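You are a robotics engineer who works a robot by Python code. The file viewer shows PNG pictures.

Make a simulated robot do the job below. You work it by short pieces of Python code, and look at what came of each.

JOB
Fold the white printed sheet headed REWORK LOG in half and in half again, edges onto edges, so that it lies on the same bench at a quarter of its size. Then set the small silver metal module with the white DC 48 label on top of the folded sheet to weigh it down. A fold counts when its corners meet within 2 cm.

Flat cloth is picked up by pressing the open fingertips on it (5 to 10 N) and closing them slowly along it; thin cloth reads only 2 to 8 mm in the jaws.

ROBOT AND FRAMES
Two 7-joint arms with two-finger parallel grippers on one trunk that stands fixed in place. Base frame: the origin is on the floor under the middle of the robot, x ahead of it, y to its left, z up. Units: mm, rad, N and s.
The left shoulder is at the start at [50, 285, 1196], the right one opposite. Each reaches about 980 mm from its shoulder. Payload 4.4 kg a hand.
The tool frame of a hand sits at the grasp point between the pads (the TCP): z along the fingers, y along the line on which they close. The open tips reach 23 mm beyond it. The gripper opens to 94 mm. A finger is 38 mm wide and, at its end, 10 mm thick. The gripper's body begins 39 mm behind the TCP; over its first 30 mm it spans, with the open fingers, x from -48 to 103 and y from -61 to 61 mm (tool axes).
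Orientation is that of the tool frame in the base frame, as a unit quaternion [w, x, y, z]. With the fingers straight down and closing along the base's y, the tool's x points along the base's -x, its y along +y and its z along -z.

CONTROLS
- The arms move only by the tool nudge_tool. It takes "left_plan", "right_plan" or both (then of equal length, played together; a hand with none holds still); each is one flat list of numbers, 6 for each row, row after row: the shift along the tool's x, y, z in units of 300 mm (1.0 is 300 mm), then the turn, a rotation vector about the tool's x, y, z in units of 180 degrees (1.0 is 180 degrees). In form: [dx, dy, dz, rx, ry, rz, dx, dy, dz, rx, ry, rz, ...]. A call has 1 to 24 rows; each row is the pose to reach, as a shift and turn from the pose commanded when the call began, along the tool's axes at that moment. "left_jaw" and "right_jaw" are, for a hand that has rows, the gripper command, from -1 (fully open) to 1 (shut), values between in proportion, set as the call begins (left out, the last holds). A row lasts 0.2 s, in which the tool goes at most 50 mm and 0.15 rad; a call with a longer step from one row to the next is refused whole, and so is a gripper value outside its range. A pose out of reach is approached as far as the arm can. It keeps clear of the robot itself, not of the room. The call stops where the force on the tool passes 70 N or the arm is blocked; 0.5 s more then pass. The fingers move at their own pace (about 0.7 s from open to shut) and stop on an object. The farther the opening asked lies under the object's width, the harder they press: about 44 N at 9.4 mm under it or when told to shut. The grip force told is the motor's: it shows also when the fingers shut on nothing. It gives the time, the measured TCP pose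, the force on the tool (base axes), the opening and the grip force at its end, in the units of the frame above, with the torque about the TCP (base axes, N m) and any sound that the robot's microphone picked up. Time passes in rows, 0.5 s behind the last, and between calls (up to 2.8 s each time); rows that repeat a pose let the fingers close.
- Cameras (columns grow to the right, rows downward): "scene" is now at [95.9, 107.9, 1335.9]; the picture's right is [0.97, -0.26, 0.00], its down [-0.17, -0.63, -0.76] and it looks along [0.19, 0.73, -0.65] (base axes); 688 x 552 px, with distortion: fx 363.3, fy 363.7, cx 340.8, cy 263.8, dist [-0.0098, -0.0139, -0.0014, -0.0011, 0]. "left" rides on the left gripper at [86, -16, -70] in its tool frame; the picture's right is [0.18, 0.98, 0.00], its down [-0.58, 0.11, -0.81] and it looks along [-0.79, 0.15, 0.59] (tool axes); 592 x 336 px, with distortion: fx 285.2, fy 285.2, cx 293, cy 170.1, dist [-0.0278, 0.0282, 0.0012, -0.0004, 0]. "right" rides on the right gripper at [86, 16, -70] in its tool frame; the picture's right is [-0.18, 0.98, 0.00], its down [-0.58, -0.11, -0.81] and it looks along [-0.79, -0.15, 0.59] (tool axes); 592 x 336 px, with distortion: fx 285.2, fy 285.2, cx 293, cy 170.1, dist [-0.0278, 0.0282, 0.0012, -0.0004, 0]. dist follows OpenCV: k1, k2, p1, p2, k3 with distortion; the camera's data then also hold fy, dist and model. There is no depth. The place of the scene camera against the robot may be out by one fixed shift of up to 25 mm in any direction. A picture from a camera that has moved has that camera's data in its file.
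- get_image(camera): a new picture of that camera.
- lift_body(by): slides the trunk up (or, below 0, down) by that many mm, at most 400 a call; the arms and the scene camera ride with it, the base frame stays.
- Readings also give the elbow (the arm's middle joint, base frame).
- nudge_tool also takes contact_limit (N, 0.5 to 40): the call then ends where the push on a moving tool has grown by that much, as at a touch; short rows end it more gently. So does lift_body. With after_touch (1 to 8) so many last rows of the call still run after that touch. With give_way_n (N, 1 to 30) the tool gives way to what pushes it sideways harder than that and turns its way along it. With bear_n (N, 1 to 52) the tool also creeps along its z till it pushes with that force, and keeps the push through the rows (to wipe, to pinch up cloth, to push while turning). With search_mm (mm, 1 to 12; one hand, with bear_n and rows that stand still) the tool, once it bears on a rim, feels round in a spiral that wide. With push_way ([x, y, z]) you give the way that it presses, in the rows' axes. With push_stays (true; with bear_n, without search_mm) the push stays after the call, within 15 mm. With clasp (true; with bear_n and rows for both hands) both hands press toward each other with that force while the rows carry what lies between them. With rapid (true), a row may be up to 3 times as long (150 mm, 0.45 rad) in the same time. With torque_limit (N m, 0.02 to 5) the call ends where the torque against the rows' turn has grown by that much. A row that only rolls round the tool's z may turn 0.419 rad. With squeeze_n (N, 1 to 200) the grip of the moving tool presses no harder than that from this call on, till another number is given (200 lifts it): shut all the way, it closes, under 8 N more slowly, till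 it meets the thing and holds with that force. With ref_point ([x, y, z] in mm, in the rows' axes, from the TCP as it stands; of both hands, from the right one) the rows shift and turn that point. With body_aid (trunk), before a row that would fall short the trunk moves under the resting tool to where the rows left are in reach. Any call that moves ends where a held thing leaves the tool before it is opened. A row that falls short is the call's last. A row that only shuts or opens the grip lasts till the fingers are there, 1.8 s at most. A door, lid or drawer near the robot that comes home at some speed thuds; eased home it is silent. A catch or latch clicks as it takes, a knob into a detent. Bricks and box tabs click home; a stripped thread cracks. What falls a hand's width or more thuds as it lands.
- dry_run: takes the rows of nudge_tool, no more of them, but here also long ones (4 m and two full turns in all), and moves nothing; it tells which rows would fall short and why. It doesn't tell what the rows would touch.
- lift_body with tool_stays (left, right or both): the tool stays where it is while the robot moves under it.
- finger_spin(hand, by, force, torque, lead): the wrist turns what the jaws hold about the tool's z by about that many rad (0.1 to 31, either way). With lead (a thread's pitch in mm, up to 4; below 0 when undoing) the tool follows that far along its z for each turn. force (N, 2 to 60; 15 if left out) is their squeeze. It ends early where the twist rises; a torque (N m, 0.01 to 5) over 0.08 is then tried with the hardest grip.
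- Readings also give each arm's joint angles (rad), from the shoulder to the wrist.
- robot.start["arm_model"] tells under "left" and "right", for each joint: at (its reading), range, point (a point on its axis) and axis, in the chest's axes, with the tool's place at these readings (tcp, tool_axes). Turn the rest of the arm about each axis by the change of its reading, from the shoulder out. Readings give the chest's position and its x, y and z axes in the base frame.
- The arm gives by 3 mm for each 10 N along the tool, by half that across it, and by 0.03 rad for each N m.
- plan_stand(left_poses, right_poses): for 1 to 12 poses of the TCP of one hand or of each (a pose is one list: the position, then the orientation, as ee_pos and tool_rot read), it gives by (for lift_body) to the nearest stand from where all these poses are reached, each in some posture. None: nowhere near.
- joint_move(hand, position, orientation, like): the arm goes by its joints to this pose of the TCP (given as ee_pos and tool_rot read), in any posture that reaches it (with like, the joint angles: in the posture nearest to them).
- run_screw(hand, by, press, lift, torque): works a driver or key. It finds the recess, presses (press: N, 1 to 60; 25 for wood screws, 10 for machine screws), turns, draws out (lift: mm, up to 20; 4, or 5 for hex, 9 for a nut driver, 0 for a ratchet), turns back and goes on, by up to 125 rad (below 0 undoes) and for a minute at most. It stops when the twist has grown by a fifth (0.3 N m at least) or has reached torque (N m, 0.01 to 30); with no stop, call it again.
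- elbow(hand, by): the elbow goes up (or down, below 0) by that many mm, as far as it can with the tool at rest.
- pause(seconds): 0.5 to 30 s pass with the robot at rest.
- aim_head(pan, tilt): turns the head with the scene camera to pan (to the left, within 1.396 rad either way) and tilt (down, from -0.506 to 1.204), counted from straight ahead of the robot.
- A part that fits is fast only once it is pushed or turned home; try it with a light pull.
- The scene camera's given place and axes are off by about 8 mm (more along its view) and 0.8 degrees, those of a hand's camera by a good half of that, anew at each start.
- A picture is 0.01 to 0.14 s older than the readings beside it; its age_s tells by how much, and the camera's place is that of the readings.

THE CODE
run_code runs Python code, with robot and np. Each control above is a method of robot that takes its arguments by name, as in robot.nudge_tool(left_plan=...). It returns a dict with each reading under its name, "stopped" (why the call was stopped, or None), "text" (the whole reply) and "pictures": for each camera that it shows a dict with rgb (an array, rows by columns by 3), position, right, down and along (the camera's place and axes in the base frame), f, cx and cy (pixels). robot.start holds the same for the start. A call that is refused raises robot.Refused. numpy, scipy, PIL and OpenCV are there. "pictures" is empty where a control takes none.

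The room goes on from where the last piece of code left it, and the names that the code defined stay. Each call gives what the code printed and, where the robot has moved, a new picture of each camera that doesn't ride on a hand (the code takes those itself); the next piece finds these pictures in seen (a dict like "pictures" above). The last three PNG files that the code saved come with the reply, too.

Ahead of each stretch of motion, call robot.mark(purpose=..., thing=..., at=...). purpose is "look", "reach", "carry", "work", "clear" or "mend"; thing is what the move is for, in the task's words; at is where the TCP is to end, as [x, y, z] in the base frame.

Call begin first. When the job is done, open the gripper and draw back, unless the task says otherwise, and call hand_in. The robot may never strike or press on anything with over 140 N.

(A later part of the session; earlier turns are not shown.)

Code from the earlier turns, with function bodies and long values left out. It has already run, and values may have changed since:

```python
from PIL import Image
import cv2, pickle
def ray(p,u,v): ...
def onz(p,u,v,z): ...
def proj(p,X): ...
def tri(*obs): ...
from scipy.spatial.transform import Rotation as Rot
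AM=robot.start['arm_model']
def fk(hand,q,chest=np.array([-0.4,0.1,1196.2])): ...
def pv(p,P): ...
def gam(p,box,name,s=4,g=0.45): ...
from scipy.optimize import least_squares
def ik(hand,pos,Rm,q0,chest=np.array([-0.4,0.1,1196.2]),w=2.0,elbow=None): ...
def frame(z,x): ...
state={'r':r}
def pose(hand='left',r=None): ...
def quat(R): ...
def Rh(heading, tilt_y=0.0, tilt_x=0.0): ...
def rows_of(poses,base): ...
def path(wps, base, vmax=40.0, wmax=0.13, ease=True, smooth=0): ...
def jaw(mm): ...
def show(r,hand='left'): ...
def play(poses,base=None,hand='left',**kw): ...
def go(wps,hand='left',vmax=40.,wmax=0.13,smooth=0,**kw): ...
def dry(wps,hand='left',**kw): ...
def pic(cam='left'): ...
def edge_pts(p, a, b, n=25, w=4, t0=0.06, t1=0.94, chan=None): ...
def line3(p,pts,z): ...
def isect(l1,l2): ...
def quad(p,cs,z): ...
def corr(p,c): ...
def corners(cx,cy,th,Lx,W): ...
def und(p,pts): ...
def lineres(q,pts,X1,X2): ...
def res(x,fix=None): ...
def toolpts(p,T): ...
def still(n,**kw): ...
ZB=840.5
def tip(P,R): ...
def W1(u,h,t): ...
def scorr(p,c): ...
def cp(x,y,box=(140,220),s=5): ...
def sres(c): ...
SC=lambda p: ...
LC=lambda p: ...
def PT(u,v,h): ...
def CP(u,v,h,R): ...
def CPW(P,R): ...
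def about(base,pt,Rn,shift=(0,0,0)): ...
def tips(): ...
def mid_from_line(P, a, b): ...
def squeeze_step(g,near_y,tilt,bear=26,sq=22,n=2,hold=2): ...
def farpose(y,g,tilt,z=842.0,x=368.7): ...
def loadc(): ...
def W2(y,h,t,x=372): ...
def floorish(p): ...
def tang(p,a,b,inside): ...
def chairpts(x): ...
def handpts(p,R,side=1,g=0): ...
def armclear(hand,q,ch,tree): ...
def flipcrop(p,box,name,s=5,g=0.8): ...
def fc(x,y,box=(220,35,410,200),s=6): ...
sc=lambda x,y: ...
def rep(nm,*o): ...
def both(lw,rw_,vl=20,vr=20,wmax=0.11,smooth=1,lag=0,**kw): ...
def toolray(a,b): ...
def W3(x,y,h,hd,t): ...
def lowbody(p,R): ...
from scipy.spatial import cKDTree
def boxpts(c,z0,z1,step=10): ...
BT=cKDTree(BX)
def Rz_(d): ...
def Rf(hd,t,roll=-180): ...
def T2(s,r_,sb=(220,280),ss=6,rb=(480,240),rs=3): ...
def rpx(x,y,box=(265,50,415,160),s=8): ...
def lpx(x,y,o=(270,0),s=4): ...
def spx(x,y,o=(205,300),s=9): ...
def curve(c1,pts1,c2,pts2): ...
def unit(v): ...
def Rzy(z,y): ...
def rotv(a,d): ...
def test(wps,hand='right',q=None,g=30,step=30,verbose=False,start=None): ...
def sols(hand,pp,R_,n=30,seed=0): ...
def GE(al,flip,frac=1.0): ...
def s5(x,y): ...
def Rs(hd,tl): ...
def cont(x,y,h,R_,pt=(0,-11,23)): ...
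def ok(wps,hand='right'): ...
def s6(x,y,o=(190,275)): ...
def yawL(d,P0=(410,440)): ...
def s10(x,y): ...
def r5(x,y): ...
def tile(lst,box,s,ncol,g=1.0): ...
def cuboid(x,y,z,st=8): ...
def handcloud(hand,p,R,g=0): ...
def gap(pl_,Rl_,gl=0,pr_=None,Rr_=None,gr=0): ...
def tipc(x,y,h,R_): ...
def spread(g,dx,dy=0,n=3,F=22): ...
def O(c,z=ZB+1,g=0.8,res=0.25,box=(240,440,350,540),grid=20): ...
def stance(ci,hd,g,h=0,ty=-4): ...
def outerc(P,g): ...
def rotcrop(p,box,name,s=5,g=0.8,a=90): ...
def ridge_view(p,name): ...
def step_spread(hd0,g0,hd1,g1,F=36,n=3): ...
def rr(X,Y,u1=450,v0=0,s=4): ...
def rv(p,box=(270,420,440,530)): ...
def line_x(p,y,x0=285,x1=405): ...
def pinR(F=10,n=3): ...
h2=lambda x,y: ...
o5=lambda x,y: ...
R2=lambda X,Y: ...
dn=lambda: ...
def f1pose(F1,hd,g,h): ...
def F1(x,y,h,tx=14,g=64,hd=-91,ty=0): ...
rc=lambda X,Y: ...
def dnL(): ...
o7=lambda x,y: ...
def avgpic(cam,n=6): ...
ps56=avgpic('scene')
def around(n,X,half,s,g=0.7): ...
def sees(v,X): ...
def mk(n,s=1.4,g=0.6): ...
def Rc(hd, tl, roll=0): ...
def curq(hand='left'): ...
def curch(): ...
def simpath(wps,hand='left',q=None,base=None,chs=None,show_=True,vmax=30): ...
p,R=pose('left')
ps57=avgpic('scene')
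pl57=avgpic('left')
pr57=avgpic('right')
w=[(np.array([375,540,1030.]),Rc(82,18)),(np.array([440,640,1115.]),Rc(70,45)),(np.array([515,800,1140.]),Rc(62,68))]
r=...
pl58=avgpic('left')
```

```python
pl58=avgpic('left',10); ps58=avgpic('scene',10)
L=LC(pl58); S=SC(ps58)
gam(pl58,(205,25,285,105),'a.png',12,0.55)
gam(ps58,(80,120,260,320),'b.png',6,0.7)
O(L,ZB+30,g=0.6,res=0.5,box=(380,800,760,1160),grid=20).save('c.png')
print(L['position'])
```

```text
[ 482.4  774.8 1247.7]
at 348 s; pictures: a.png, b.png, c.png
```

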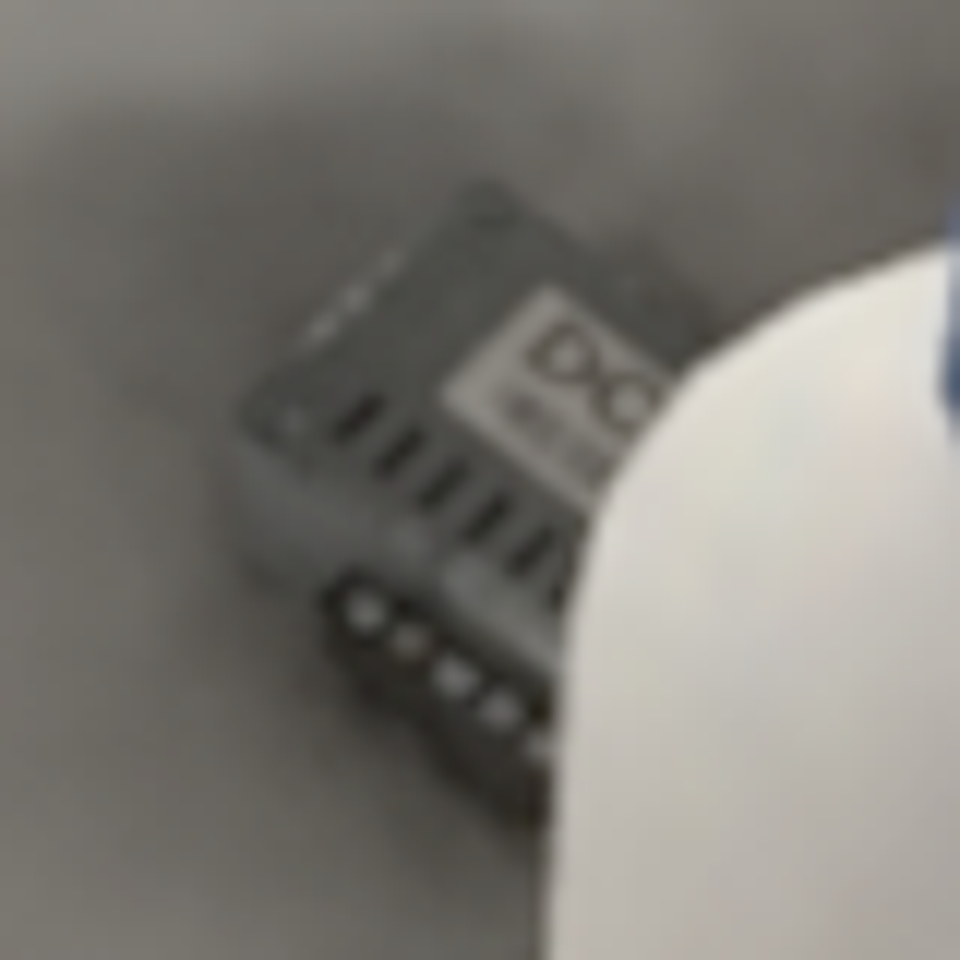

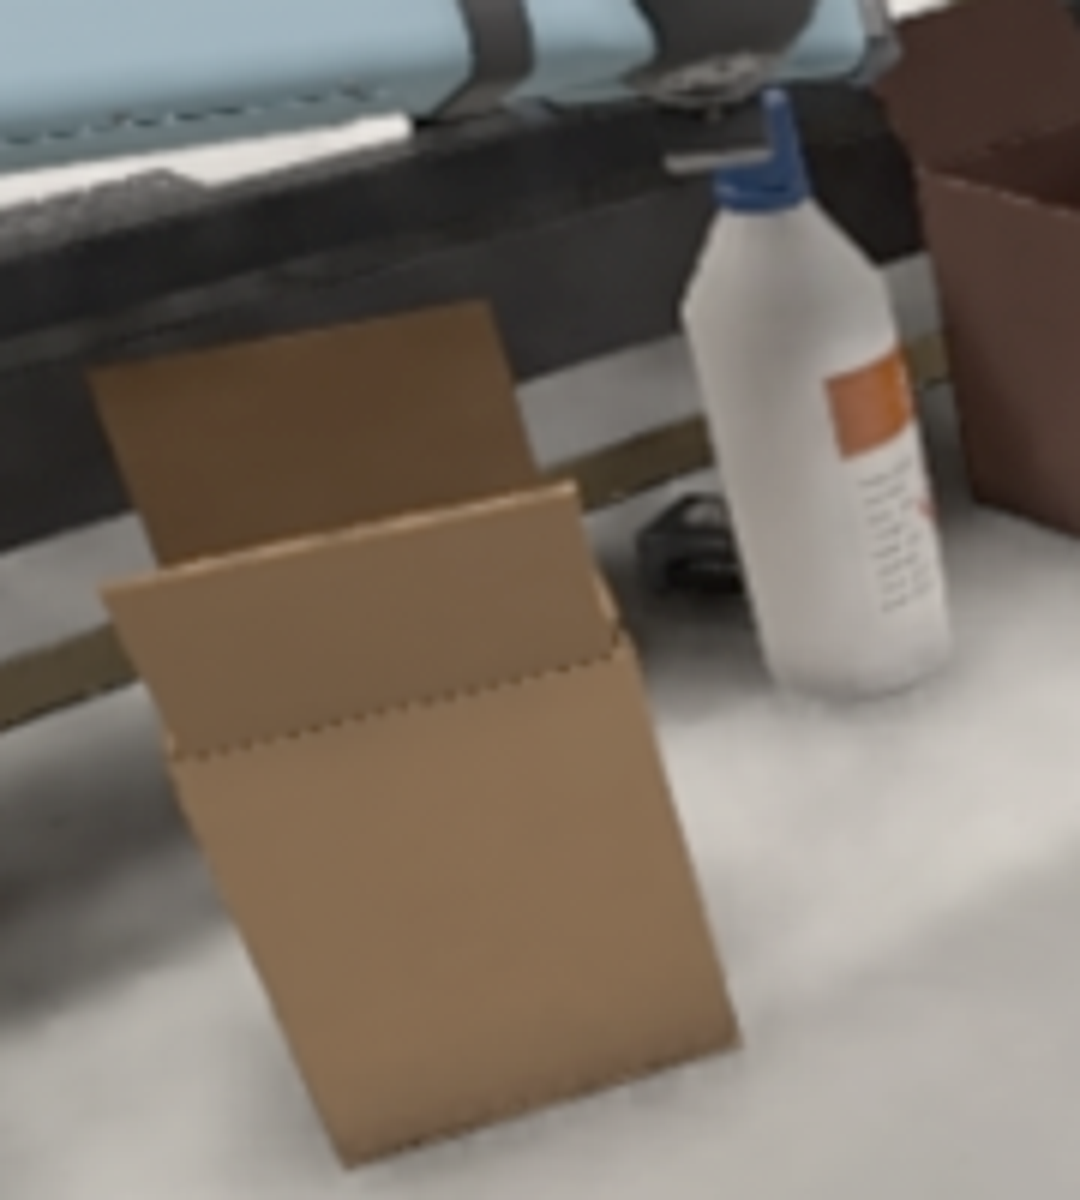

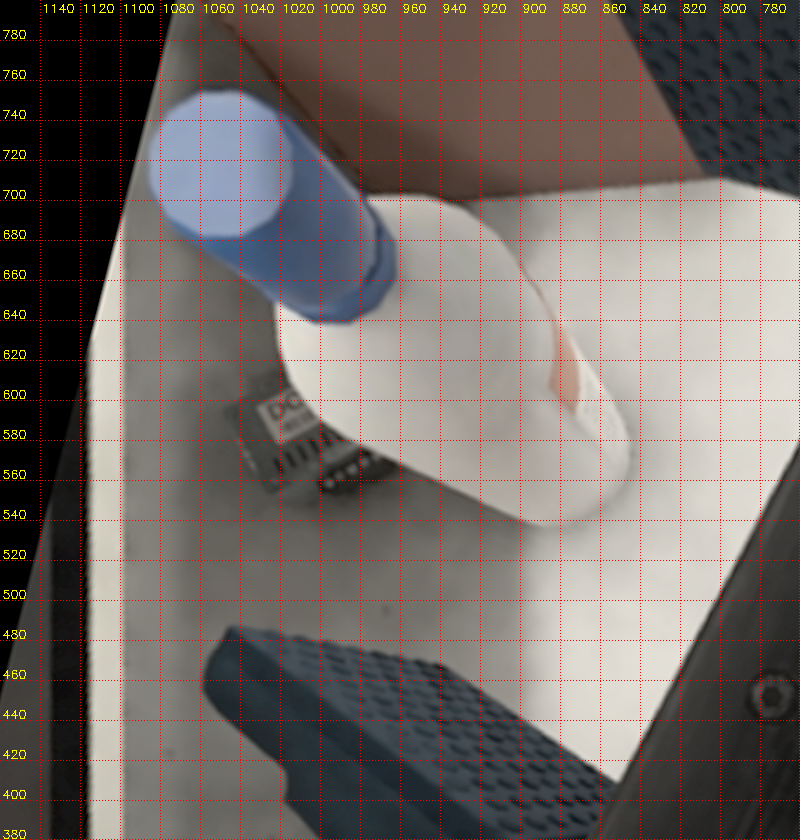

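```python
a12=lambda x,y:(205+x/12-.5,25+y/12-.5); b6=lambda x,y:(80+x/6-.5,120+y/6-.5); c3=lambda x,y:(x/3-.5,y/3-.5)
print('FL top',tri((L,*a12(235,410)),(S,*b6(638,532))))
print('BL top',tri((L,*a12(487,178)),(S,*b6(690,492))))
for h in (25,30,35):
    P=[onz(L,*a12(*a),ZB+h) for a in [(235,410),(487,178),(440,392),(548,283),(600,500),(560,640),(700,320),(355,415),(530,555)]]
    print(h,[q[:2].round().tolist() for q in P])
print('screws',[onz(L,*a12(*a),ZB+15)[:2].round().tolist() for a in [(365,610),(408,640),(455,677),(500,708),(543,745)]])
print('term bottom',[onz(L,*a12(*a),ZB)[:2].round().tolist() for a in [(335,660),(530,830),(245,570)]])
S56=SC(ps56); d4=lambda x,y:(80+x/4-.5,90+y/4-.5)
print('cap top',tri((L,*c3(948,65)),(S56,*d4(497,183))))
capz=tri((L,*c3(948,65)),(S56,*d4(497,183)))[0][2]
print('cap dia',np.linalg.norm(onz(L,*c3(882,62),capz)-onz(L,*c3(1016,70),capz)))
print('base',[onz(L,*c3(*a),ZB+2)[:2].round().tolist() for a in [(750,452),(790,487),(835,502),(875,488)]])
print('red box',onz(L,*c3(1145,468),ZB),onz(L,*c3(1010,262),ZB), tri((L,*c3(1395,380)),(S56,*d4(825,288))),tri((L,*c3(1650,245)),(S56,*d4(955,225))))
print('rail',onz(L,*c3(0,192),ZB),onz(L,*c3(870,2),ZB))
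print('tall box base',onz(S,*b6(347,1167),ZB),onz(S,*b6(740,1047),ZB))
for nm,a,bb in (('FLtop',(175,762),onz(S,*b6(347,1167),ZB)),('FRtop',(630,645),onz(S,*b6(740,1047),ZB))):
    zs=np.arange(900,1100); d=[np.linalg.norm(onz(S,*b6(*a),z)[:2]-bb[:2]) for z in zs]; print(nm,zs[np.argmin(d)],min(d))
for z in (1030,1050,1070): print(z,'flaps',[onz(S,*b6(*a),z)[:2].round().tolist() for a in [(103,592),(575,485),(88,372),(487,298)]],'L back flap',[onz(L,*c3(*a),z)[:2].round().tolist() for a in [(0,583),(130,580)]])
```

```text
FL top (array([ 553.7, 1027. ,  869.8]), [array([ 0., -0.]), array([-0., -0.])])
BL top (array([ 595.7, 1050.9,  867.7]), [array([-0.2, -0.1]), array([ 0.1, -0. ])])
25 [[555.0, 1030.0], [597.0, 1052.0], [579.0, 1025.0], [598.0, 1036.0], [593.0, 1005.0], [581.0, 988.0], [615.0, 1025.0], [568.0, 1025.0], [582.0, 1000.0]]
30 [[554.0, 1026.0], [595.0, 1049.0], [578.0, 1022.0], [597.0, 1032.0], [591.0, 1002.0], [579.0, 985.0], [613.0, 1022.0], [567.0, 1022.0], [580.0, 997.0]]
35 [[553.0, 1023.0], [594.0, 1045.0], [577.0, 1018.0], [595.0, 1029.0], [590.0, 998.0], [578.0, 982.0], [611.0, 1018.0], [566.0, 1018.0], [579.0, 994.0]]
screws [[562.0, 1005.0], [565.0, 999.0], [569.0, 992.0], [573.0, 987.0], [576.0, 980.0]]
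term bottom [[558.0, 1008.0], [573.0, 977.0], [552.0, 1024.0]]
cap top (array([ 579.8,  889.9, 1089.7]), [array([-1.1,  0. ]), array([ 0.3, -0.1])])
cap dia 31.50841351883256
base [[540.0, 890.0], [551.0, 867.0], [569.0, 852.0], [590.0, 851.0]]
red box [732.4 808.7 840.5] [714.4 943.1 840.5] (array([ 733.8,  789.5, 1007.2]), [array([ 0.5, -0.1]), array([-0.1,  0.1])]) (array([ 865.1,  798.7, 1012.9]), [array([ 2.4, -0.8]), array([-0.3,  0.6])])
rail [ 272.4 1124.8  840.5] [ 708.1 1123.8  840.5]
tall box base [269.4 738.  840.5] [388.1 692.8 840.5]
FLtop 998 1.6749531252287682
FRtop 1001 1.914759888865232
1030 flaps [[283.0, 790.0], [412.0, 749.0], [347.0, 973.0], [476.0, 930.0]] L back flap [[349.0, 867.0], [372.0, 858.0]]
1050 flaps [[273.0, 744.0], [393.0, 705.0], [333.0, 915.0], [453.0, 874.0]] L back flap [[362.0, 858.0], [382.0, 851.0]]
1070 flaps [[263.0, 698.0], [374.0, 662.0], [318.0, 857.0], [430.0, 819.0]] L back flap [[374.0, 850.0], [392.0, 843.0]]
at 348 s; pictures: none, as the robot has not moved
```

```python
def wall(a,b,z0,z1,step=8): 
    a,b=np.array(a,float),np.array(b,float); return np.array([[*(a+(b-a)*s),z] for s in np.linspace(0,1,int(np.linalg.norm(b-a)/step)+2) for z in np.arange(z0,z1+1,step)])
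def quad(a,b,c,d,step=8):
    a,b,c,d=[np.array(v,float) for v in (a,b,c,d)]; n=int(np.linalg.norm(b-a)/step)+2; m=int(np.linalg.norm(d-a)/step)+2
    return np.array([(a+(b-a)*s)*(1-t)+(d+(c-d)*s)*t for s in np.linspace(0,1,n) for t in np.linspace(0,1,m)])
TB=np.vstack([boxpts([(269,738),(390,694),(447,851),(326,895)],841,1001,8),quad((269,738,1000),(390,694,1000),(392,700,1055),(271,742,1055)),quad((326,895,1000),(447,851,1000),(454,876,1052),(333,918,1052))])
RB=np.vstack([boxpts([(733,790),(865,798),(848,985),(711,978)],841,1010,8),quad((733,790,1008),(865,798,1010),(870,750,1055),(738,742,1055)),quad((711,978,1008),(848,985,1010),(845,1025,1060),(707,1018,1060))])
TBt,RBt=cKDTree(TB),cKDTree(RB)
def bottlepts(x,y,z0=ZB):
    prof=[(0,40),(160,40),(168,38),(200,19),(205,18),(250,16)]; out=[]
    for h in np.arange(0,251,6):
        r_=np.interp(h,*zip(*prof))
        for a in np.arange(0,6.28,0.2): out.append([x+r_*np.cos(a),y+r_*np.sin(a),z0+h])
    return np.array(out)
def links(q,chs,hand='left'):
    p,R,pts,axs=fk(hand,q,chs); s=np.linspace(0,1,16)[:,None]
    f0=pts[4]+axs[4]*((pts[3]-pts[4])@axs[4]); u1=pts[2]+axs[2]*((pts[3]-pts[2])@axs[2])
    C=np.vstack([f0+(pts[5]-f0)*s,pts[1]+(u1-pts[1])*s,pts[3][None]]); rad=np.r_[np.linspace(50,42,16),np.full(16,58),60]
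    return C,rad,p,R,pts
def clear(q,chs,tree,g=94):
    C,rad,p,R,pts=links(q,chs); return (tree.query(C)[0]-rad).min(),tree.query(handcloud('left',p,R,g))[0].min()
def allsols(pp,R_,chs,n=40,seed=0):
    rs=np.random.RandomState(seed); out=[]; rg=np.array(AM['left']['range'])
    for i in range(n):
        q=rs.uniform(rg[:,0],rg[:,1]); q[:4]=[rs.uniform(0.8,1.6),rs.uniform(0.5,1.2),rs.uniform(-2.56,2.56),0.5]
        q,e=ik('left',pp,R_,q,chs,w=0.3)
        if e<1.0: out.append(q)
    return out
chs=curch()
for hd,tl in ((70,62),(80,65)):
    pp=np.array([598,992,873.]); R_=Rc(hd,tl); ss=allsols(pp,R_,chs,50); print(hd,tl,len(ss))
    for q in sorted(ss,key=lambda q:q[2])[::2]:
        C,rad,p,R,pts=links(q,chs); print(np.round(q,2).tolist(),'elbow',pts[3].round(),'box',np.round(clear(q,chs,TBt)))
```

```text
70 62 43
[1.5, 1.01, -2.55, 0.61, 0.95, -0.49, -1.3] elbow [ 281.  634. 1145.] box [-12.  58.]
[1.5, 1.01, -2.55, 0.61, -2.19, 0.49, 1.84] elbow [ 281.  634. 1145.] box [-12.  58.]
[1.42, 1.05, -2.28, 0.61, 0.82, -0.54, -1.38] elbow [ 266.  642. 1132.] box [-20.  58.]
[1.31, 1.09, -1.97, 0.61, 0.69, -0.58, -1.48] elbow [ 251.  648. 1116.] box [-31.  58.]
[1.19, 1.1, -1.69, 0.61, 0.58, -0.62, -1.56] elbow [ 241.  650. 1099.] box [-37.  58.]
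[0.98, 1.09, -1.18, 0.61, -2.76, 0.67, 1.43] elbow [ 229.  648. 1067.] box [-39.  58.]
[0.93, 1.08, -1.06, 0.61, 0.33, -0.68, -1.75] elbow [ 227.  646. 1058.] box [-40.  58.]
[0.9, 1.07, -0.97, 0.61, -2.84, 0.68, 1.36] elbow [ 226.  645. 1053.] box [-39.  58.]
[0.9, 1.07, -0.97, 0.61, -2.84, 0.68, 1.36] elbow [ 226.  645. 1053.] box [-39.  58.]
[0.87, 1.06, -0.89, 0.61, 0.26, -0.69, -1.81] elbow [ 225.  643. 1046.] box [-40.  58.]
[0.76, 0.99, -0.51, 0.61, 0.09, -0.7, -1.95] elbow [ 227.  631. 1018.] box [-43.  58.]
[0.71, 0.81, 0.16, 0.61, 2.84, 0.68, 0.88] elbow [253. 589. 972.] box [-45.  58.]
[0.71, 0.81, 0.16, 0.61, 2.84, 0.68, 0.88] elbow [253. 589. 972.] box [-45.  58.]
[0.85, 0.61, 0.83, 0.61, -0.77, -0.56, -2.61] elbow [312. 535. 966.] box [-9. 58.]
[0.86, 0.6, 0.86, 0.61, -0.79, -0.55, -2.63] elbow [315. 533. 967.] box [-7. 58.]
[0.95, 0.55, 1.11, 0.61, 2.16, 0.48, 0.39] elbow [339. 518. 982.] box [10. 58.]
[1.02, 0.52, 1.29, 0.61, 2.01, 0.41, 0.31] elbow [355. 511. 999.] box [21. 58.]
[1.29, 0.53, 1.92, 0.61, 1.34, 0.18, 0.22] elbow [ 386.  513. 1073.] box [39. 58.]
[1.33, 0.55, 2.04, 0.61, 1.1, 0.13, 0.32] elbow [ 387.  519. 1088.] box [39. 58.]
[1.38, 0.57, 2.17, 0.61, 0.68, 0.1, 0.6] elbow [ 385.  526. 1102.] box [36. 58.]
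[1.46, 0.63, 2.41, 0.61, -0.63, 0.09, 1.62] elbow [ 377.  543. 1127.] box [26. 58.]
[1.5, 0.67, 2.55, 0.61, -1.09, 0.13, 1.92] elbow [ 370.  554. 1139.] box [19. 58.]
80 65 48
[1.43, 0.94, -2.55, 0.5, 1.05, -0.64, -1.27] elbow [ 303.  616. 1126.] box [-28.  88.]
[1.43, 0.94, -2.55, 0.5, 1.05, -0.64, -1.27] elbow [ 303.  616. 1126.] box [-28.  88.]
[1.35, 0.99, -2.2, 0.5, -2.31, 0.7, 1.8] elbow [ 286.  625. 1112.] box [-38.  88.]
[1.24, 1.01, -1.86, 0.5, 0.63, -0.74, -1.42] elbow [ 273.  631. 1096.] box [-40.  88.]
[1.08, 1.02, -1.39, 0.5, -2.76, 0.78, 1.61] elbow [ 261.  631. 1070.] box [-41.  88.]
[1.03, 1.01, -1.24, 0.5, -2.84, 0.79, 1.58] elbow [ 258.  630. 1062.] box [-42.  88.]
[1.03, 1.01, -1.24, 0.5, -2.84, 0.79, 1.58] elbow [ 258.  630. 1062.] box [-42.  88.]
[0.96, 0.99, -1.0, 0.5, 0.17, -0.8, -1.63] elbow [ 256.  627. 1048.] box [-43.  88.]
[0.95, 0.99, -0.96, 0.5, 0.15, -0.81, -1.64] elbow [ 255.  626. 1045.] box [-44.  88.]
[0.87, 0.94, -0.64, 0.5, -0.05, -0.81, -1.73] elbow [ 256.  617. 1025.] box [-43.  88.]
[0.81, 0.87, -0.25, 0.5, 2.84, 0.79, 1.29] elbow [ 263.  601. 1002.] box [-42.  88.]
[0.8, 0.85, -0.19, 0.5, 2.8, 0.79, 1.27] elbow [265. 598. 999.] box [-40.  88.]
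[0.8, 0.85, -0.16, 0.5, 2.78, 0.79, 1.26] elbow [265. 596. 997.] box [-40.  88.]
[0.91, 0.61, 0.83, 0.5, 1.95, 0.6, 0.96] elbow [324. 536. 983.] box [ 5. 88.]
[0.94, 0.59, 0.92, 0.5, -1.28, -0.57, -2.2] elbow [331. 531. 987.] box [11. 88.]
[0.94, 0.59, 0.93, 0.5, 1.85, 0.57, 0.94] elbow [332. 531. 987.] box [12. 88.]
[0.98, 0.57, 1.07, 0.5, 1.7, 0.53, 0.93] elbow [342. 524. 994.] box [20. 88.]
[1.01, 0.55, 1.17, 0.5, 1.58, 0.5, 0.92] elbow [ 349.  521. 1001.] box [26. 88.]
[1.17, 0.53, 1.65, 0.5, -2.23, -0.36, -2.11] elbow [ 374.  514. 1041.] box [43. 88.]
[1.24, 0.54, 1.84, 0.5, 0.57, 0.32, 1.16] elbow [ 379.  517. 1059.] box [45. 88.]
[1.39, 0.61, 2.34, 0.5, -0.48, 0.31, 1.66] elbow [ 377.  538. 1103.] box [37. 88.]
[1.43, 0.66, 2.54, 0.5, -0.84, 0.35, 1.8] elbow [ 370.  549. 1116.] box [29. 88.]
[1.43, 0.66, 2.55, 0.5, -0.84, 0.35, 1.81] elbow [ 370.  550. 1117.] box [29. 88.]
[1.43, 0.66, 2.55, 0.5, 2.3, -0.35, -1.34] elbow [ 370.  550. 1117.] box [29. 88.]
at 348 s; pictures: none, as the robot has not moved
```

```python
def ikq3(pp,R_,q0,chs,q3):
    rg=np.array(AM['left']['range']); idx=[0,1,3,4,5,6]; q0=np.clip(np.array(q0,float),rg[:,0]+.021,rg[:,1]-.021)
    def full(x): q=np.zeros(7); q[idx]=x; q[2]=q3; return q
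    def f(x):
        p,R,_,_=fk('left',full(x),chs); return np.r_[p-pp,300*Rot.from_matrix(R@R_.T).as_rotvec(),0.2*(x-q0[idx])]
    s=least_squares(f,q0[idx],bounds=(rg[idx,0]+.02,rg[idx,1]-.02)); return full(s.x),np.linalg.norm(s.fun[:6])
def zmin(tl):
    t=np.radians(tl); return ZB+4+max(23*np.cos(t)+19*np.sin(t),48*np.sin(t)-39*np.cos(t))
res=[]
for zc in (1080,1130,1178,1230):
    for hd in (55,65,75,85,95):
        for tl in (50,58,66,74):
            pp=np.array([600,990,zmin(tl)]); R_=Rc(hd,tl); c_=np.array([-1,-1,zc])
            for q3,q0 in ((-2.5,[1.5,1.0,-2.5,0.6,0.95,-0.5,-1.3]),(1.8,[1.24,0.54,1.84,0.5,0.57,0.32,1.16])):
                q,e=ikq3(pp,R_,q0,c_,q3)
                if e<1 and q[3]>0.3: res.append((q3,zc,hd,tl,round(min(clear(q,c_,TBt))),round(min(clear(q,c_,RBt))),np.round(q,2).tolist()))
for s_ in (-2.5,1.8):
    rr_=sorted([r_ for r_ in res if r_[0]==s_],key=lambda r_:-min(r_[4],r_[5]))
    for r_ in rr_[:10]: print(r_)
print('at present height'); 
for r_ in res:
    if r_[1]==1178 and r_[0]>0: print(r_)
```

```text
(-2.5, 1178, 65, 50, 1, 48, [1.51, 1.02, -2.5, 0.54, 1.56, -0.43, -1.98])
(-2.5, 1230, 65, 50, -6, 48, [1.29, 0.92, -2.5, 0.34, 1.87, -0.37, -2.14])
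(-2.5, 1130, 65, 50, -7, 48, [1.66, 1.08, -2.5, 0.65, 1.44, -0.5, -1.98])
(-2.5, 1230, 55, 50, -7, 46, [1.32, 0.97, -2.5, 0.4, 2.11, -0.24, -2.51])
(-2.5, 1178, 75, 50, -8, 48, [1.46, 0.96, -2.5, 0.45, 1.57, -0.56, -1.86])
(-2.5, 1178, 65, 58, -10, 48, [1.51, 1.04, -2.5, 0.62, 1.06, -0.41, -1.51])
(-2.5, 1230, 65, 58, -11, 48, [1.31, 0.95, -2.5, 0.44, 1.22, -0.32, -1.52])
(-2.5, 1130, 75, 50, -13, 48, [1.62, 1.03, -2.5, 0.58, 1.44, -0.63, -1.84])
(-2.5, 1130, 95, 74, -13, 47, [1.4, 0.85, -2.5, 0.34, 1.07, -0.93, -1.27])
(-2.5, 1178, 55, 50, -13, 46, [1.53, 1.06, -2.5, 0.58, 1.72, -0.3, -2.27])
(1.8, 1080, 75, 74, 68, 49, [1.4, 0.43, 1.8, 0.8, 0.79, 0.08, 0.8])
(1.8, 1080, 85, 50, 53, 49, [1.47, 0.56, 1.8, 0.54, 0.96, 0.63, 0.67])
(1.8, 1080, 85, 58, 65, 49, [1.45, 0.51, 1.8, 0.62, 0.83, 0.49, 0.79])
(1.8, 1080, 85, 66, 73, 49, [1.42, 0.47, 1.8, 0.66, 0.6, 0.38, 1.04])
(1.8, 1080, 85, 74, 77, 49, [1.39, 0.45, 1.8, 0.69, 0.22, 0.32, 1.42])
(1.8, 1130, 75, 74, 61, 49, [1.3, 0.45, 1.8, 0.72, 0.35, 0.1, 1.33])
(1.8, 1130, 85, 58, 55, 49, [1.34, 0.54, 1.8, 0.52, 0.81, 0.49, 0.92])
(1.8, 1130, 85, 66, 62, 49, [1.31, 0.51, 1.8, 0.56, 0.55, 0.4, 1.19])
(1.8, 1130, 85, 74, 67, 49, [1.29, 0.49, 1.8, 0.59, 0.17, 0.36, 1.56])
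(1.8, 1080, 75, 50, 52, 48, [1.48, 0.53, 1.8, 0.65, 1.28, 0.54, 0.25])
at present height
(1.8, 1178, 55, 50, 14, 46, [1.27, 0.59, 1.8, 0.58, 2.05, 0.51, -0.51])
(1.8, 1178, 55, 58, 16, 47, [1.24, 0.54, 1.8, 0.65, 2.36, 0.4, -0.77])
(1.8, 1178, 55, 66, 11, 47, [1.21, 0.52, 1.8, 0.69, 2.78, 0.32, -1.14])
(1.8, 1178, 55, 74, 10, 48, [1.18, 0.5, 1.8, 0.71, 0.15, -0.3, 1.53])
(1.8, 1178, 65, 50, 25, 48, [1.28, 0.58, 1.8, 0.54, 1.69, 0.46, -0.06])
(1.8, 1178, 65, 58, 33, 48, [1.25, 0.53, 1.8, 0.62, 1.86, 0.31, -0.2])
(1.8, 1178, 65, 66, 35, 48, [1.22, 0.5, 1.8, 0.65, 2.18, 0.16, -0.48])
(1.8, 1178, 65, 74, 37, 49, [1.2, 0.48, 1.8, 0.68, 0.24, -0.09, 1.48])
(1.8, 1178, 75, 50, 29, 48, [1.28, 0.6, 1.8, 0.45, 1.26, 0.49, 0.47])
(1.8, 1178, 75, 58, 41, 48, [1.25, 0.55, 1.8, 0.53, 1.17, 0.34, 0.57])
(1.8, 1178, 75, 66, 45, 48, [1.22, 0.51, 1.8, 0.57, 0.85, 0.21, 0.9])
(1.8, 1178, 75, 74, 48, 49, [1.2, 0.49, 1.8, 0.59, 0.08, 0.16, 1.69])
(1.8, 1178, 85, 58, 35, 49, [1.24, 0.6, 1.8, 0.36, 0.74, 0.53, 1.09])
(1.8, 1178, 85, 66, 43, 49, [1.21, 0.57, 1.8, 0.4, 0.46, 0.46, 1.37])
(1.8, 1178, 85, 74, 48, 49, [1.19, 0.55, 1.8, 0.42, 0.13, 0.44, 1.69])
at 348 s; pictures: none, as the robot has not moved
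```

```python
print('red flap L',tri((L,*c3(1660,437)),(S56,*d4(860,215))))
S58=SC(ps58); print('parts list',[onz(S58,u,v,ZB)[:2].round().tolist() for u,v in [(298,245),(376,211),(434,242),(352,285)]])
print('cap ring',tri((L,*c3(912,190)),(S56,*d4(507,245))))
CAP=np.array([580,890,1073.]); Rb=Rc(58,70); zb=Rb[:,2]
P1=np.array([655,738,1073.])
w=[(CAP-zb*55+[0,0,12],Rb),(CAP,Rb),(CAP+[0,0,22],Rb),(np.array([615,800,1098.]),Rb),(P1+[0,0,20],Rb),(P1,Rb),(P1-zb*50+[0,0,25],Rb)]
o=simpath(w,show_=False,vmax=20)
for p,R,q,e,pts in o[::2]: print(p.round(),round(e,1),'elbow',pts[3].round(),np.round(q,2).tolist(),np.round(clear(q,curch(),TBt,60)),np.round(clear(q,curch(),RBt,60)))
```

```text
red flap L (array([ 731.6,  745. , 1067.1]), [array([-7.1,  1.5]), array([ 0.8, -1.6])])
parts list [[652.0, 678.0], [932.0, 636.0], [886.0, 420.0], [614.0, 471.0]]
cap ring (array([ 573.6,  881.3, 1057. ]), [array([-1.8, -0. ]), array([ 0.6, -0.2])])
[ 523.  809. 1134.] 0.0 elbow [  51.  703. 1211.] [0.51, 1.66, -0.55, 1.73, 0.46, -1.19, -1.67] [98. 77.] [284. 189.]
[ 544.  835. 1113.] 0.0 elbow [  65.  704. 1185.] [0.5, 1.59, -0.54, 1.63, 0.4, -1.09, -1.71] [74. 68.] [256. 161.]
[ 563.  862. 1092.] 0.0 elbow [  83.  703. 1155.] [0.52, 1.51, -0.54, 1.51, 0.35, -1.02, -1.78] [50. 54.] [230. 132.]
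[ 580.  890. 1074.] 0.0 elbow [ 104.  698. 1125.] [0.57, 1.42, -0.53, 1.38, 0.31, -0.96, -1.85] [25. 50.] [209. 107.]
[ 587.  873. 1096.] 0.0 elbow [ 109.  697. 1123.] [0.61, 1.41, -0.52, 1.42, 0.32, -1.02, -1.9] [32. 71.] [209. 112.]
[ 601.  836. 1097.] 0.0 elbow [ 122.  693. 1110.] [0.64, 1.36, -0.52, 1.48, 0.28, -1.11, -1.89] [28. 97.] [199. 105.]
[ 615.  800. 1098.] 0.0 elbow [ 138.  687. 1096.] [0.68, 1.31, -0.53, 1.53, 0.23, -1.2, -1.9] [ 25. 125.] [195.  91.]
[ 636.  767. 1095.] 0.0 elbow [ 164.  676. 1077.] [0.73, 1.23, -0.55, 1.54, 0.18, -1.26, -1.91] [ 22. 151.] [189.  63.]
[ 655.  738. 1088.] 0.0 elbow [ 186.  664. 1062.] [0.77, 1.16, -0.57, 1.54, 0.13, -1.31, -1.92] [ 23. 171.] [187.  43.]
[ 646.  723. 1089.] 0.0 elbow [ 180.  667. 1063.] [0.75, 1.17, -0.57, 1.59, 0.13, -1.35, -1.89] [ 28. 164.] [203.  57.]
[ 630.  698. 1115.] 0.0 elbow [ 175.  671. 1071.] [0.76, 1.2, -0.56, 1.69, 0.16, -1.44, -1.9] [ 35. 165.] [239.  91.]
at 348 s; pictures: none, as the robot has not moved
```

```python
RB=np.vstack([boxpts([(733,790),(865,798),(848,985),(711,978)],841,1010,8),quad((733,790,1008),(865,798,1010),(868,750,1070),(731,742,1070)),quad((711,978,1008),(848,985,1010),(845,1025,1060),(707,1018,1060))]); RBt=cKDTree(RB)
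for tl in (55,45):
    CAP=np.array([580,890,1074.]); Rb=Rc(58,tl); zb=Rb[:,2]; P1=np.array([650,742,1074.])
    w=[(CAP-zb*55+[0,0,5],Rb),(CAP,Rb),(CAP+[0,0,22],Rb),(np.array([615,800,1098.]),Rb),(P1+[0,0,20],Rb),(P1,Rb),(P1-zb*55+[0,0,15],Rb)]
    o=simpath(w,show_=False,vmax=20); print(tl)
    for p,R,q,e,pts in o[::2]: print(p.round(),round(e,1),'elbow',pts[3].round(),np.round(q,2).tolist(),np.round(clear(q,curch(),TBt,60)),np.round(clear(q,curch(),RBt,60)))
```

```text
55
[ 524.  810. 1136.] 0.0 elbow [  53.  704. 1207.] [0.52, 1.65, -0.52, 1.72, 0.54, -1.21, -1.74] [108.  78.] [273. 180.]
[ 545.  837. 1119.] 0.0 elbow [  76.  704. 1171.] [0.56, 1.54, -0.48, 1.57, 0.63, -1.18, -1.94] [87. 73.] [249. 165.]
[ 564.  864. 1099.] 0.0 elbow [ 100.  700. 1138.] [0.62, 1.45, -0.47, 1.43, 0.65, -1.15, -2.09] [58. 65.] [225. 137.]
[ 580.  890. 1074.] 0.0 elbow [ 121.  694. 1115.] [0.66, 1.37, -0.48, 1.31, 0.6, -1.1, -2.15] [31. 58.] [202. 110.]
[ 586.  875. 1096.] 0.0 elbow [ 129.  692. 1113.] [0.71, 1.35, -0.47, 1.34, 0.59, -1.16, -2.17] [36. 77.] [205. 115.]
[ 600.  839. 1097.] 0.0 elbow [ 140.  688. 1104.] [0.73, 1.31, -0.48, 1.4, 0.54, -1.24, -2.13] [ 32. 101.] [193. 107.]
[ 614.  802. 1098.] 0.0 elbow [ 155.  682. 1094.] [0.76, 1.27, -0.49, 1.45, 0.49, -1.32, -2.1] [ 28. 132.] [187.  86.]
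[ 634.  769. 1096.] 0.0 elbow [ 178.  672. 1080.] [0.81, 1.2, -0.52, 1.47, 0.44, -1.38, -2.08] [ 24. 165.] [181.  58.]
[ 650.  742. 1087.] 0.0 elbow [ 196.  663. 1068.] [0.83, 1.15, -0.54, 1.48, 0.39, -1.42, -2.06] [ 24. 175.] [176.  35.]
[ 640.  727. 1093.] 0.0 elbow [ 190.  666. 1071.] [0.82, 1.16, -0.54, 1.54, 0.4, -1.46, -2.04] [ 28. 170.] [194.  49.]
[ 626.  704. 1121.] 0.0 elbow [ 187.  669. 1078.] [0.84, 1.18, -0.52, 1.63, 0.42, -1.54, -2.03] [ 34. 174.] [230.  83.]
45
[ 524.  811. 1138.] 0.0 elbow [  55.  704. 1204.] [0.53, 1.64, -0.51, 1.7, 0.58, -1.22, -1.79] [112.  79.] [274. 180.]
[ 546.  840. 1125.] 0.0 elbow [  89.  702. 1155.] [0.63, 1.49, -0.44, 1.51, 0.73, -1.27, -2.09] [84. 75.] [252. 168.]
[ 565.  866. 1105.] 0.0 elbow [ 123.  695. 1123.] [0.73, 1.38, -0.44, 1.35, 0.76, -1.3, -2.27] [53. 76.] [231. 140.]
[ 579.  889. 1076.] 0.0 elbow [ 141.  688. 1107.] [0.75, 1.32, -0.46, 1.24, 0.73, -1.24, -2.31] [29. 63.] [207. 111.]
[ 585.  876. 1096.] 0.0 elbow [ 149.  686. 1107.] [0.8, 1.3, -0.46, 1.26, 0.7, -1.3, -2.32] [33. 81.] [211. 118.]
[ 600.  840. 1097.] 0.0 elbow [ 159.  683. 1100.] [0.82, 1.27, -0.47, 1.33, 0.66, -1.36, -2.26] [ 29. 104.] [197. 110.]
[ 614.  803. 1098.] 0.0 elbow [ 172.  677. 1092.] [0.84, 1.23, -0.49, 1.38, 0.62, -1.42, -2.21] [ 26. 133.] [189.  88.]
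[ 634.  769. 1096.] 0.0 elbow [ 194.  667. 1081.] [0.88, 1.17, -0.51, 1.4, 0.57, -1.48, -2.18] [ 24. 166.] [181.  58.]
[ 650.  742. 1086.] 0.0 elbow [ 210.  658. 1072.] [0.9, 1.12, -0.53, 1.41, 0.53, -1.51, -2.15] [ 24. 184.] [174.  33.]
[ 642.  729. 1096.] 0.0 elbow [ 205.  661. 1074.] [0.89, 1.14, -0.53, 1.47, 0.54, -1.55, -2.13] [ 27. 182.] [191.  46.]
[ 629.  709. 1128.] 0.0 elbow [ 205.  663. 1082.] [0.92, 1.15, -0.52, 1.54, 0.56, -1.63, -2.12] [ 32. 186.] [228.  81.]
at 348 s; pictures: none, as the robot has not moved
```

```python
CAP=np.array([580,890,1074.]); Rb=Rc(58,60); zb=Rb[:,2]
w=[(CAP-zb*58,Rb)]
if ok(w,'left'):
    robot.mark(purpose='reach',thing='bottle that blocks the DC 48 module',at=[float(v) for v in CAP])
    r=go(w,'left',vmax=22,left_jaw=jaw(66))
pl59=avgpic('left'); ps59=avgpic('scene')
L=LC(pl59); im=np.array(Image.fromarray((255*(pl59['rgb']/255.)**0.7).astype('u1')).resize((1776,1008),Image.BICUBIC))
u,v=proj(L,[579.8,889.9,1089.7])[0]; cv2.drawMarker(im,(int(u*3+1),int(v*3+1)),(255,0,0)); Image.fromarray(im).save('b.png')
```

```text
every row is in reach
t 349.1 stopped None pos [553.8, 852.2, 1100.9] F [0.3, 0.2, -0.3] T [-0.01, -0.02, -0.01] open 65.3 grip 0.1 elbow [81.9, 702.2, 1161.6] q [0.539, 1.515, -0.485, 1.522, 0.572, -1.108, -1.93] chest z 1178.2
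  > left joints allow a turn about the tool's z of: [1.047, -6.283]
at 349 s; pictures: scene, b.png
```

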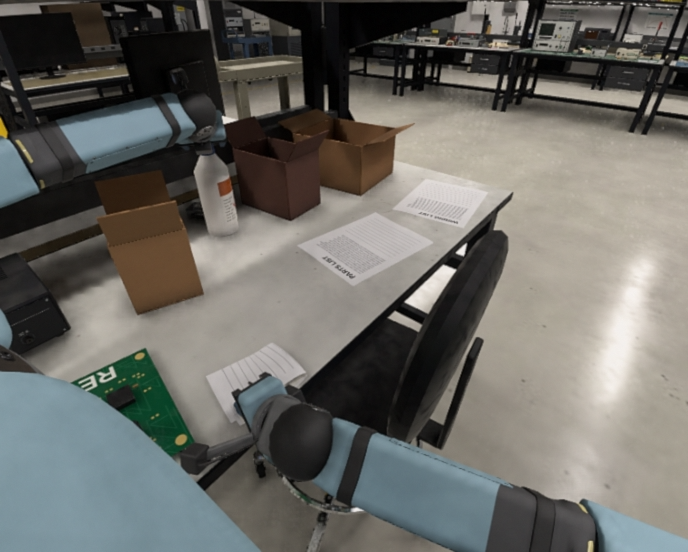

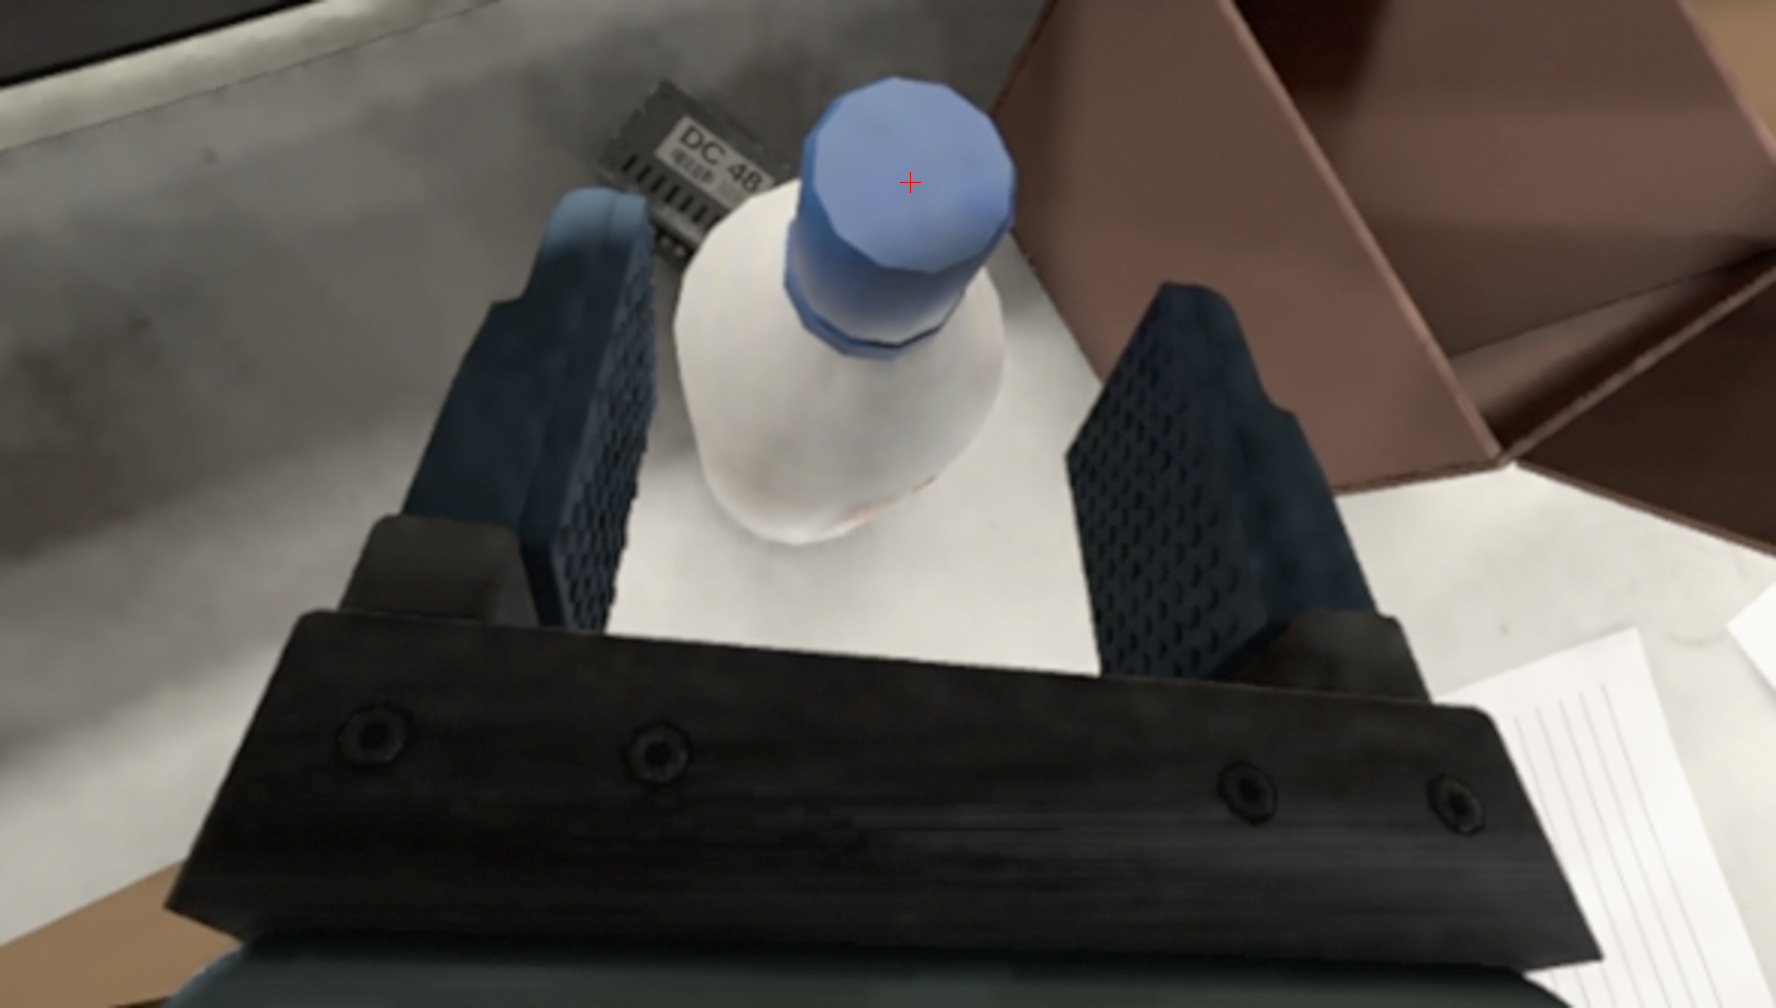

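```python
print(tri((LC(pl58),*c3(948,65)),(L,*c3(912,174))))
robot.mark(purpose='reach',thing='bottle that blocks the DC 48 module',at=[580.,891.,1074.])
r=robot.elbow(hand='left',by=50); state['r']=r; show(r)
CAP=np.array([580,891,1074.])
if ok([(CAP,Rb)],'left'):
    r=go([(CAP,Rb)],'left',vmax=16)
    print(np.round(clear(curq(),curch(),TBt,66)))
pl60=pic('left'); gam(pl60,(0,0,592,336),'b.png',2,0.7)
print(onz(LC(pl60),296,168,1089.7), proj(LC(pl60),[580,890.5,1089.7])*2)
```

```text
(array([ 582.3,  892.2, 1086.4]), [array([-0.4, -0.1]), array([0.7, 0.1])])
t 352.7 stopped None pos [553.6, 852.1, 1100.6] F [-1.3, -0.5, -0.3] T [-0.02, -0.02, -0.03] open 65.3 grip 0.1 elbow [82.5, 702.0, 1178.6] q [1.251, 1.541, -1.241, 1.522, 0.595, -1.084, -1.89] chest z 1178.4
  > left hand out of reach, approached as far as the arm can: row 1
every row is in reach
t 354.4 stopped None pos [580.6, 889.7, 1073.6] F [-0.5, 0.4, -0.6] T [-0.03, 0.02, 0.0] open 65.3 grip 0.1 elbow [108.2, 702.0, 1158.9] q [1.229, 1.463, -1.241, 1.339, 0.607, -0.977, -1.951] chest z 1176.7
  > left joints allow a turn about the tool's z of: [1.047, -4.887]
[56. 55.]
[ 576.   885.5 1089.7] [[599.5 298.7]]
at 354 s; pictures: scene, b.png
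```

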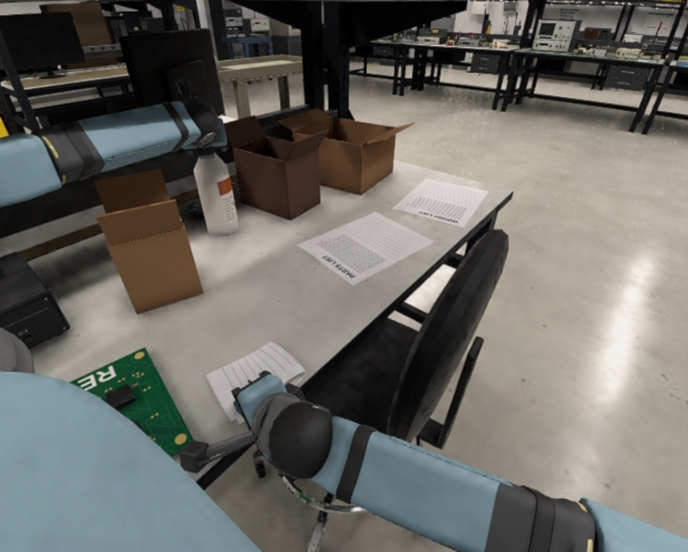

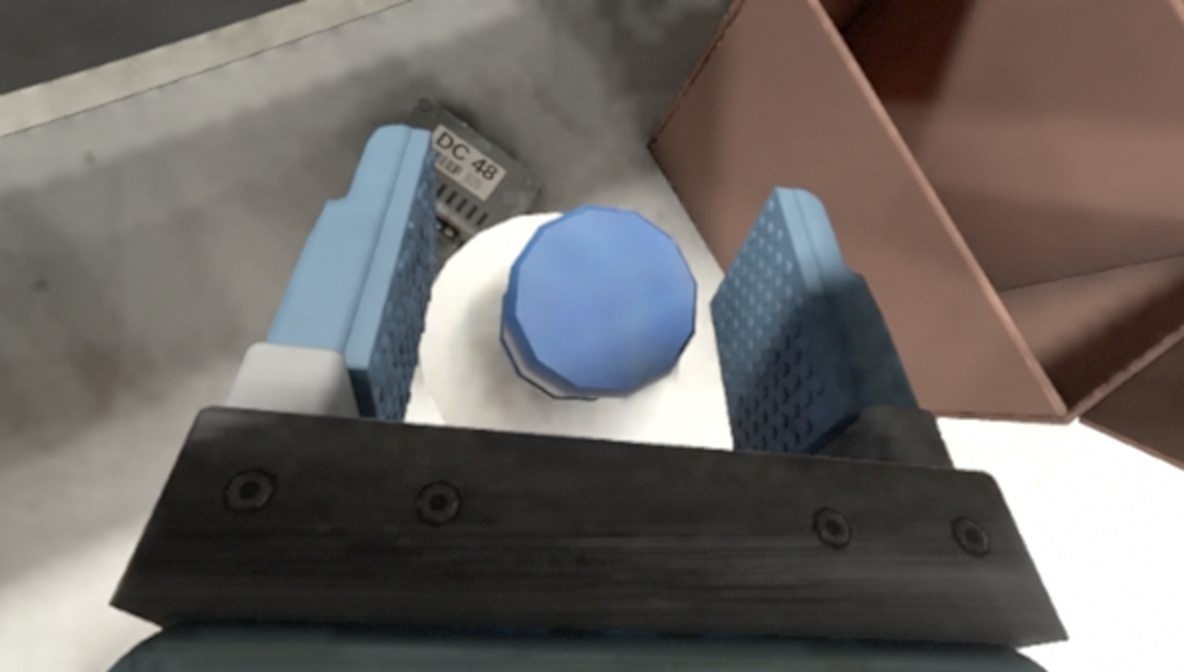

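```python
p,R=pose('left'); GB=(p.copy(),R.copy()); print(p)
robot.mark(purpose='carry',thing='bottle, set aside',at=[650.,742.,1074.])
r=play([(p,R)]*3+path([(p+[0,0,20],R)],(p,R),vmax=8),(p,R),'left',left_jaw=1.0,squeeze_n=40)
pl61=pic('left'); gam(pl61,(0,0,592,336),'b.png',2,0.7)
o=simpath([(np.array([612,805,1098.]),Rb),(np.array([648,742,1092.]),Rb),(np.array([648,742,1074.]),Rb)],show_=False,vmax=25)
for p,R,q,e,pts in o: print(p.round(),round(e,1),'elbow',pts[3].round(),np.round(q,2).tolist(),np.round(clear(q,curch(),TBt,32)),np.round(clear(q,curch(),RBt,32)),round(RBt.query(bottlepts(p[0],p[1],ZB+p[2]-1074))[0].min()))
```

```text
[ 580.6  889.7 1073.6]
t 357.3 stopped None pos [581.2, 889.5, 1095.0] F [-0.1, 0.2, -8.8] T [-0.01, 0.03, -0.02] open 33.9 grip 44.1 elbow [109.6, 699.2, 1167.4] q [1.253, 1.466, -1.215, 1.347, 0.62, -1.009, -1.991] chest z 1177.1
  > left joints allow a turn about the tool's z of: [1.047, -5.061]
[ 589.  868. 1096.] 0.0 elbow [ 117.  700. 1163.] [1.26, 1.45, -1.21, 1.39, 0.6, -1.05, -1.96] [66. 78.] [200. 122.] 94
[ 597.  847. 1097.] 0.0 elbow [ 123.  699. 1161.] [1.26, 1.44, -1.21, 1.42, 0.58, -1.1, -1.93] [66. 92.] [193. 117.] 89
[ 604.  826. 1097.] 0.0 elbow [ 130.  698. 1159.] [1.26, 1.42, -1.21, 1.46, 0.56, -1.14, -1.9] [ 66. 109.] [189. 110.] 84
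[ 612.  805. 1098.] 0.0 elbow [ 138.  696. 1157.] [1.27, 1.4, -1.21, 1.49, 0.54, -1.19, -1.88] [ 66. 128.] [187. 101.] 78
[ 623.  785. 1096.] 0.0 elbow [ 150.  693. 1154.] [1.27, 1.37, -1.21, 1.5, 0.52, -1.23, -1.86] [ 65. 148.] [182.  85.] 69
[ 635.  766. 1094.] 0.0 elbow [ 163.  690. 1150.] [1.28, 1.34, -1.21, 1.51, 0.51, -1.26, -1.84] [ 63. 160.] [180.  69.] 59
[ 646.  746. 1092.] 0.0 elbow [ 176.  686. 1147.] [1.28, 1.3, -1.22, 1.52, 0.49, -1.3, -1.82] [ 62. 169.] [180.  53.] 52
[ 648.  742. 1074.] 0.0 elbow [ 178.  685. 1143.] [1.26, 1.3, -1.23, 1.52, 0.47, -1.28, -1.78] [ 55. 166.] [173.  47.] 56
at 357 s; pictures: scene, b.png
```

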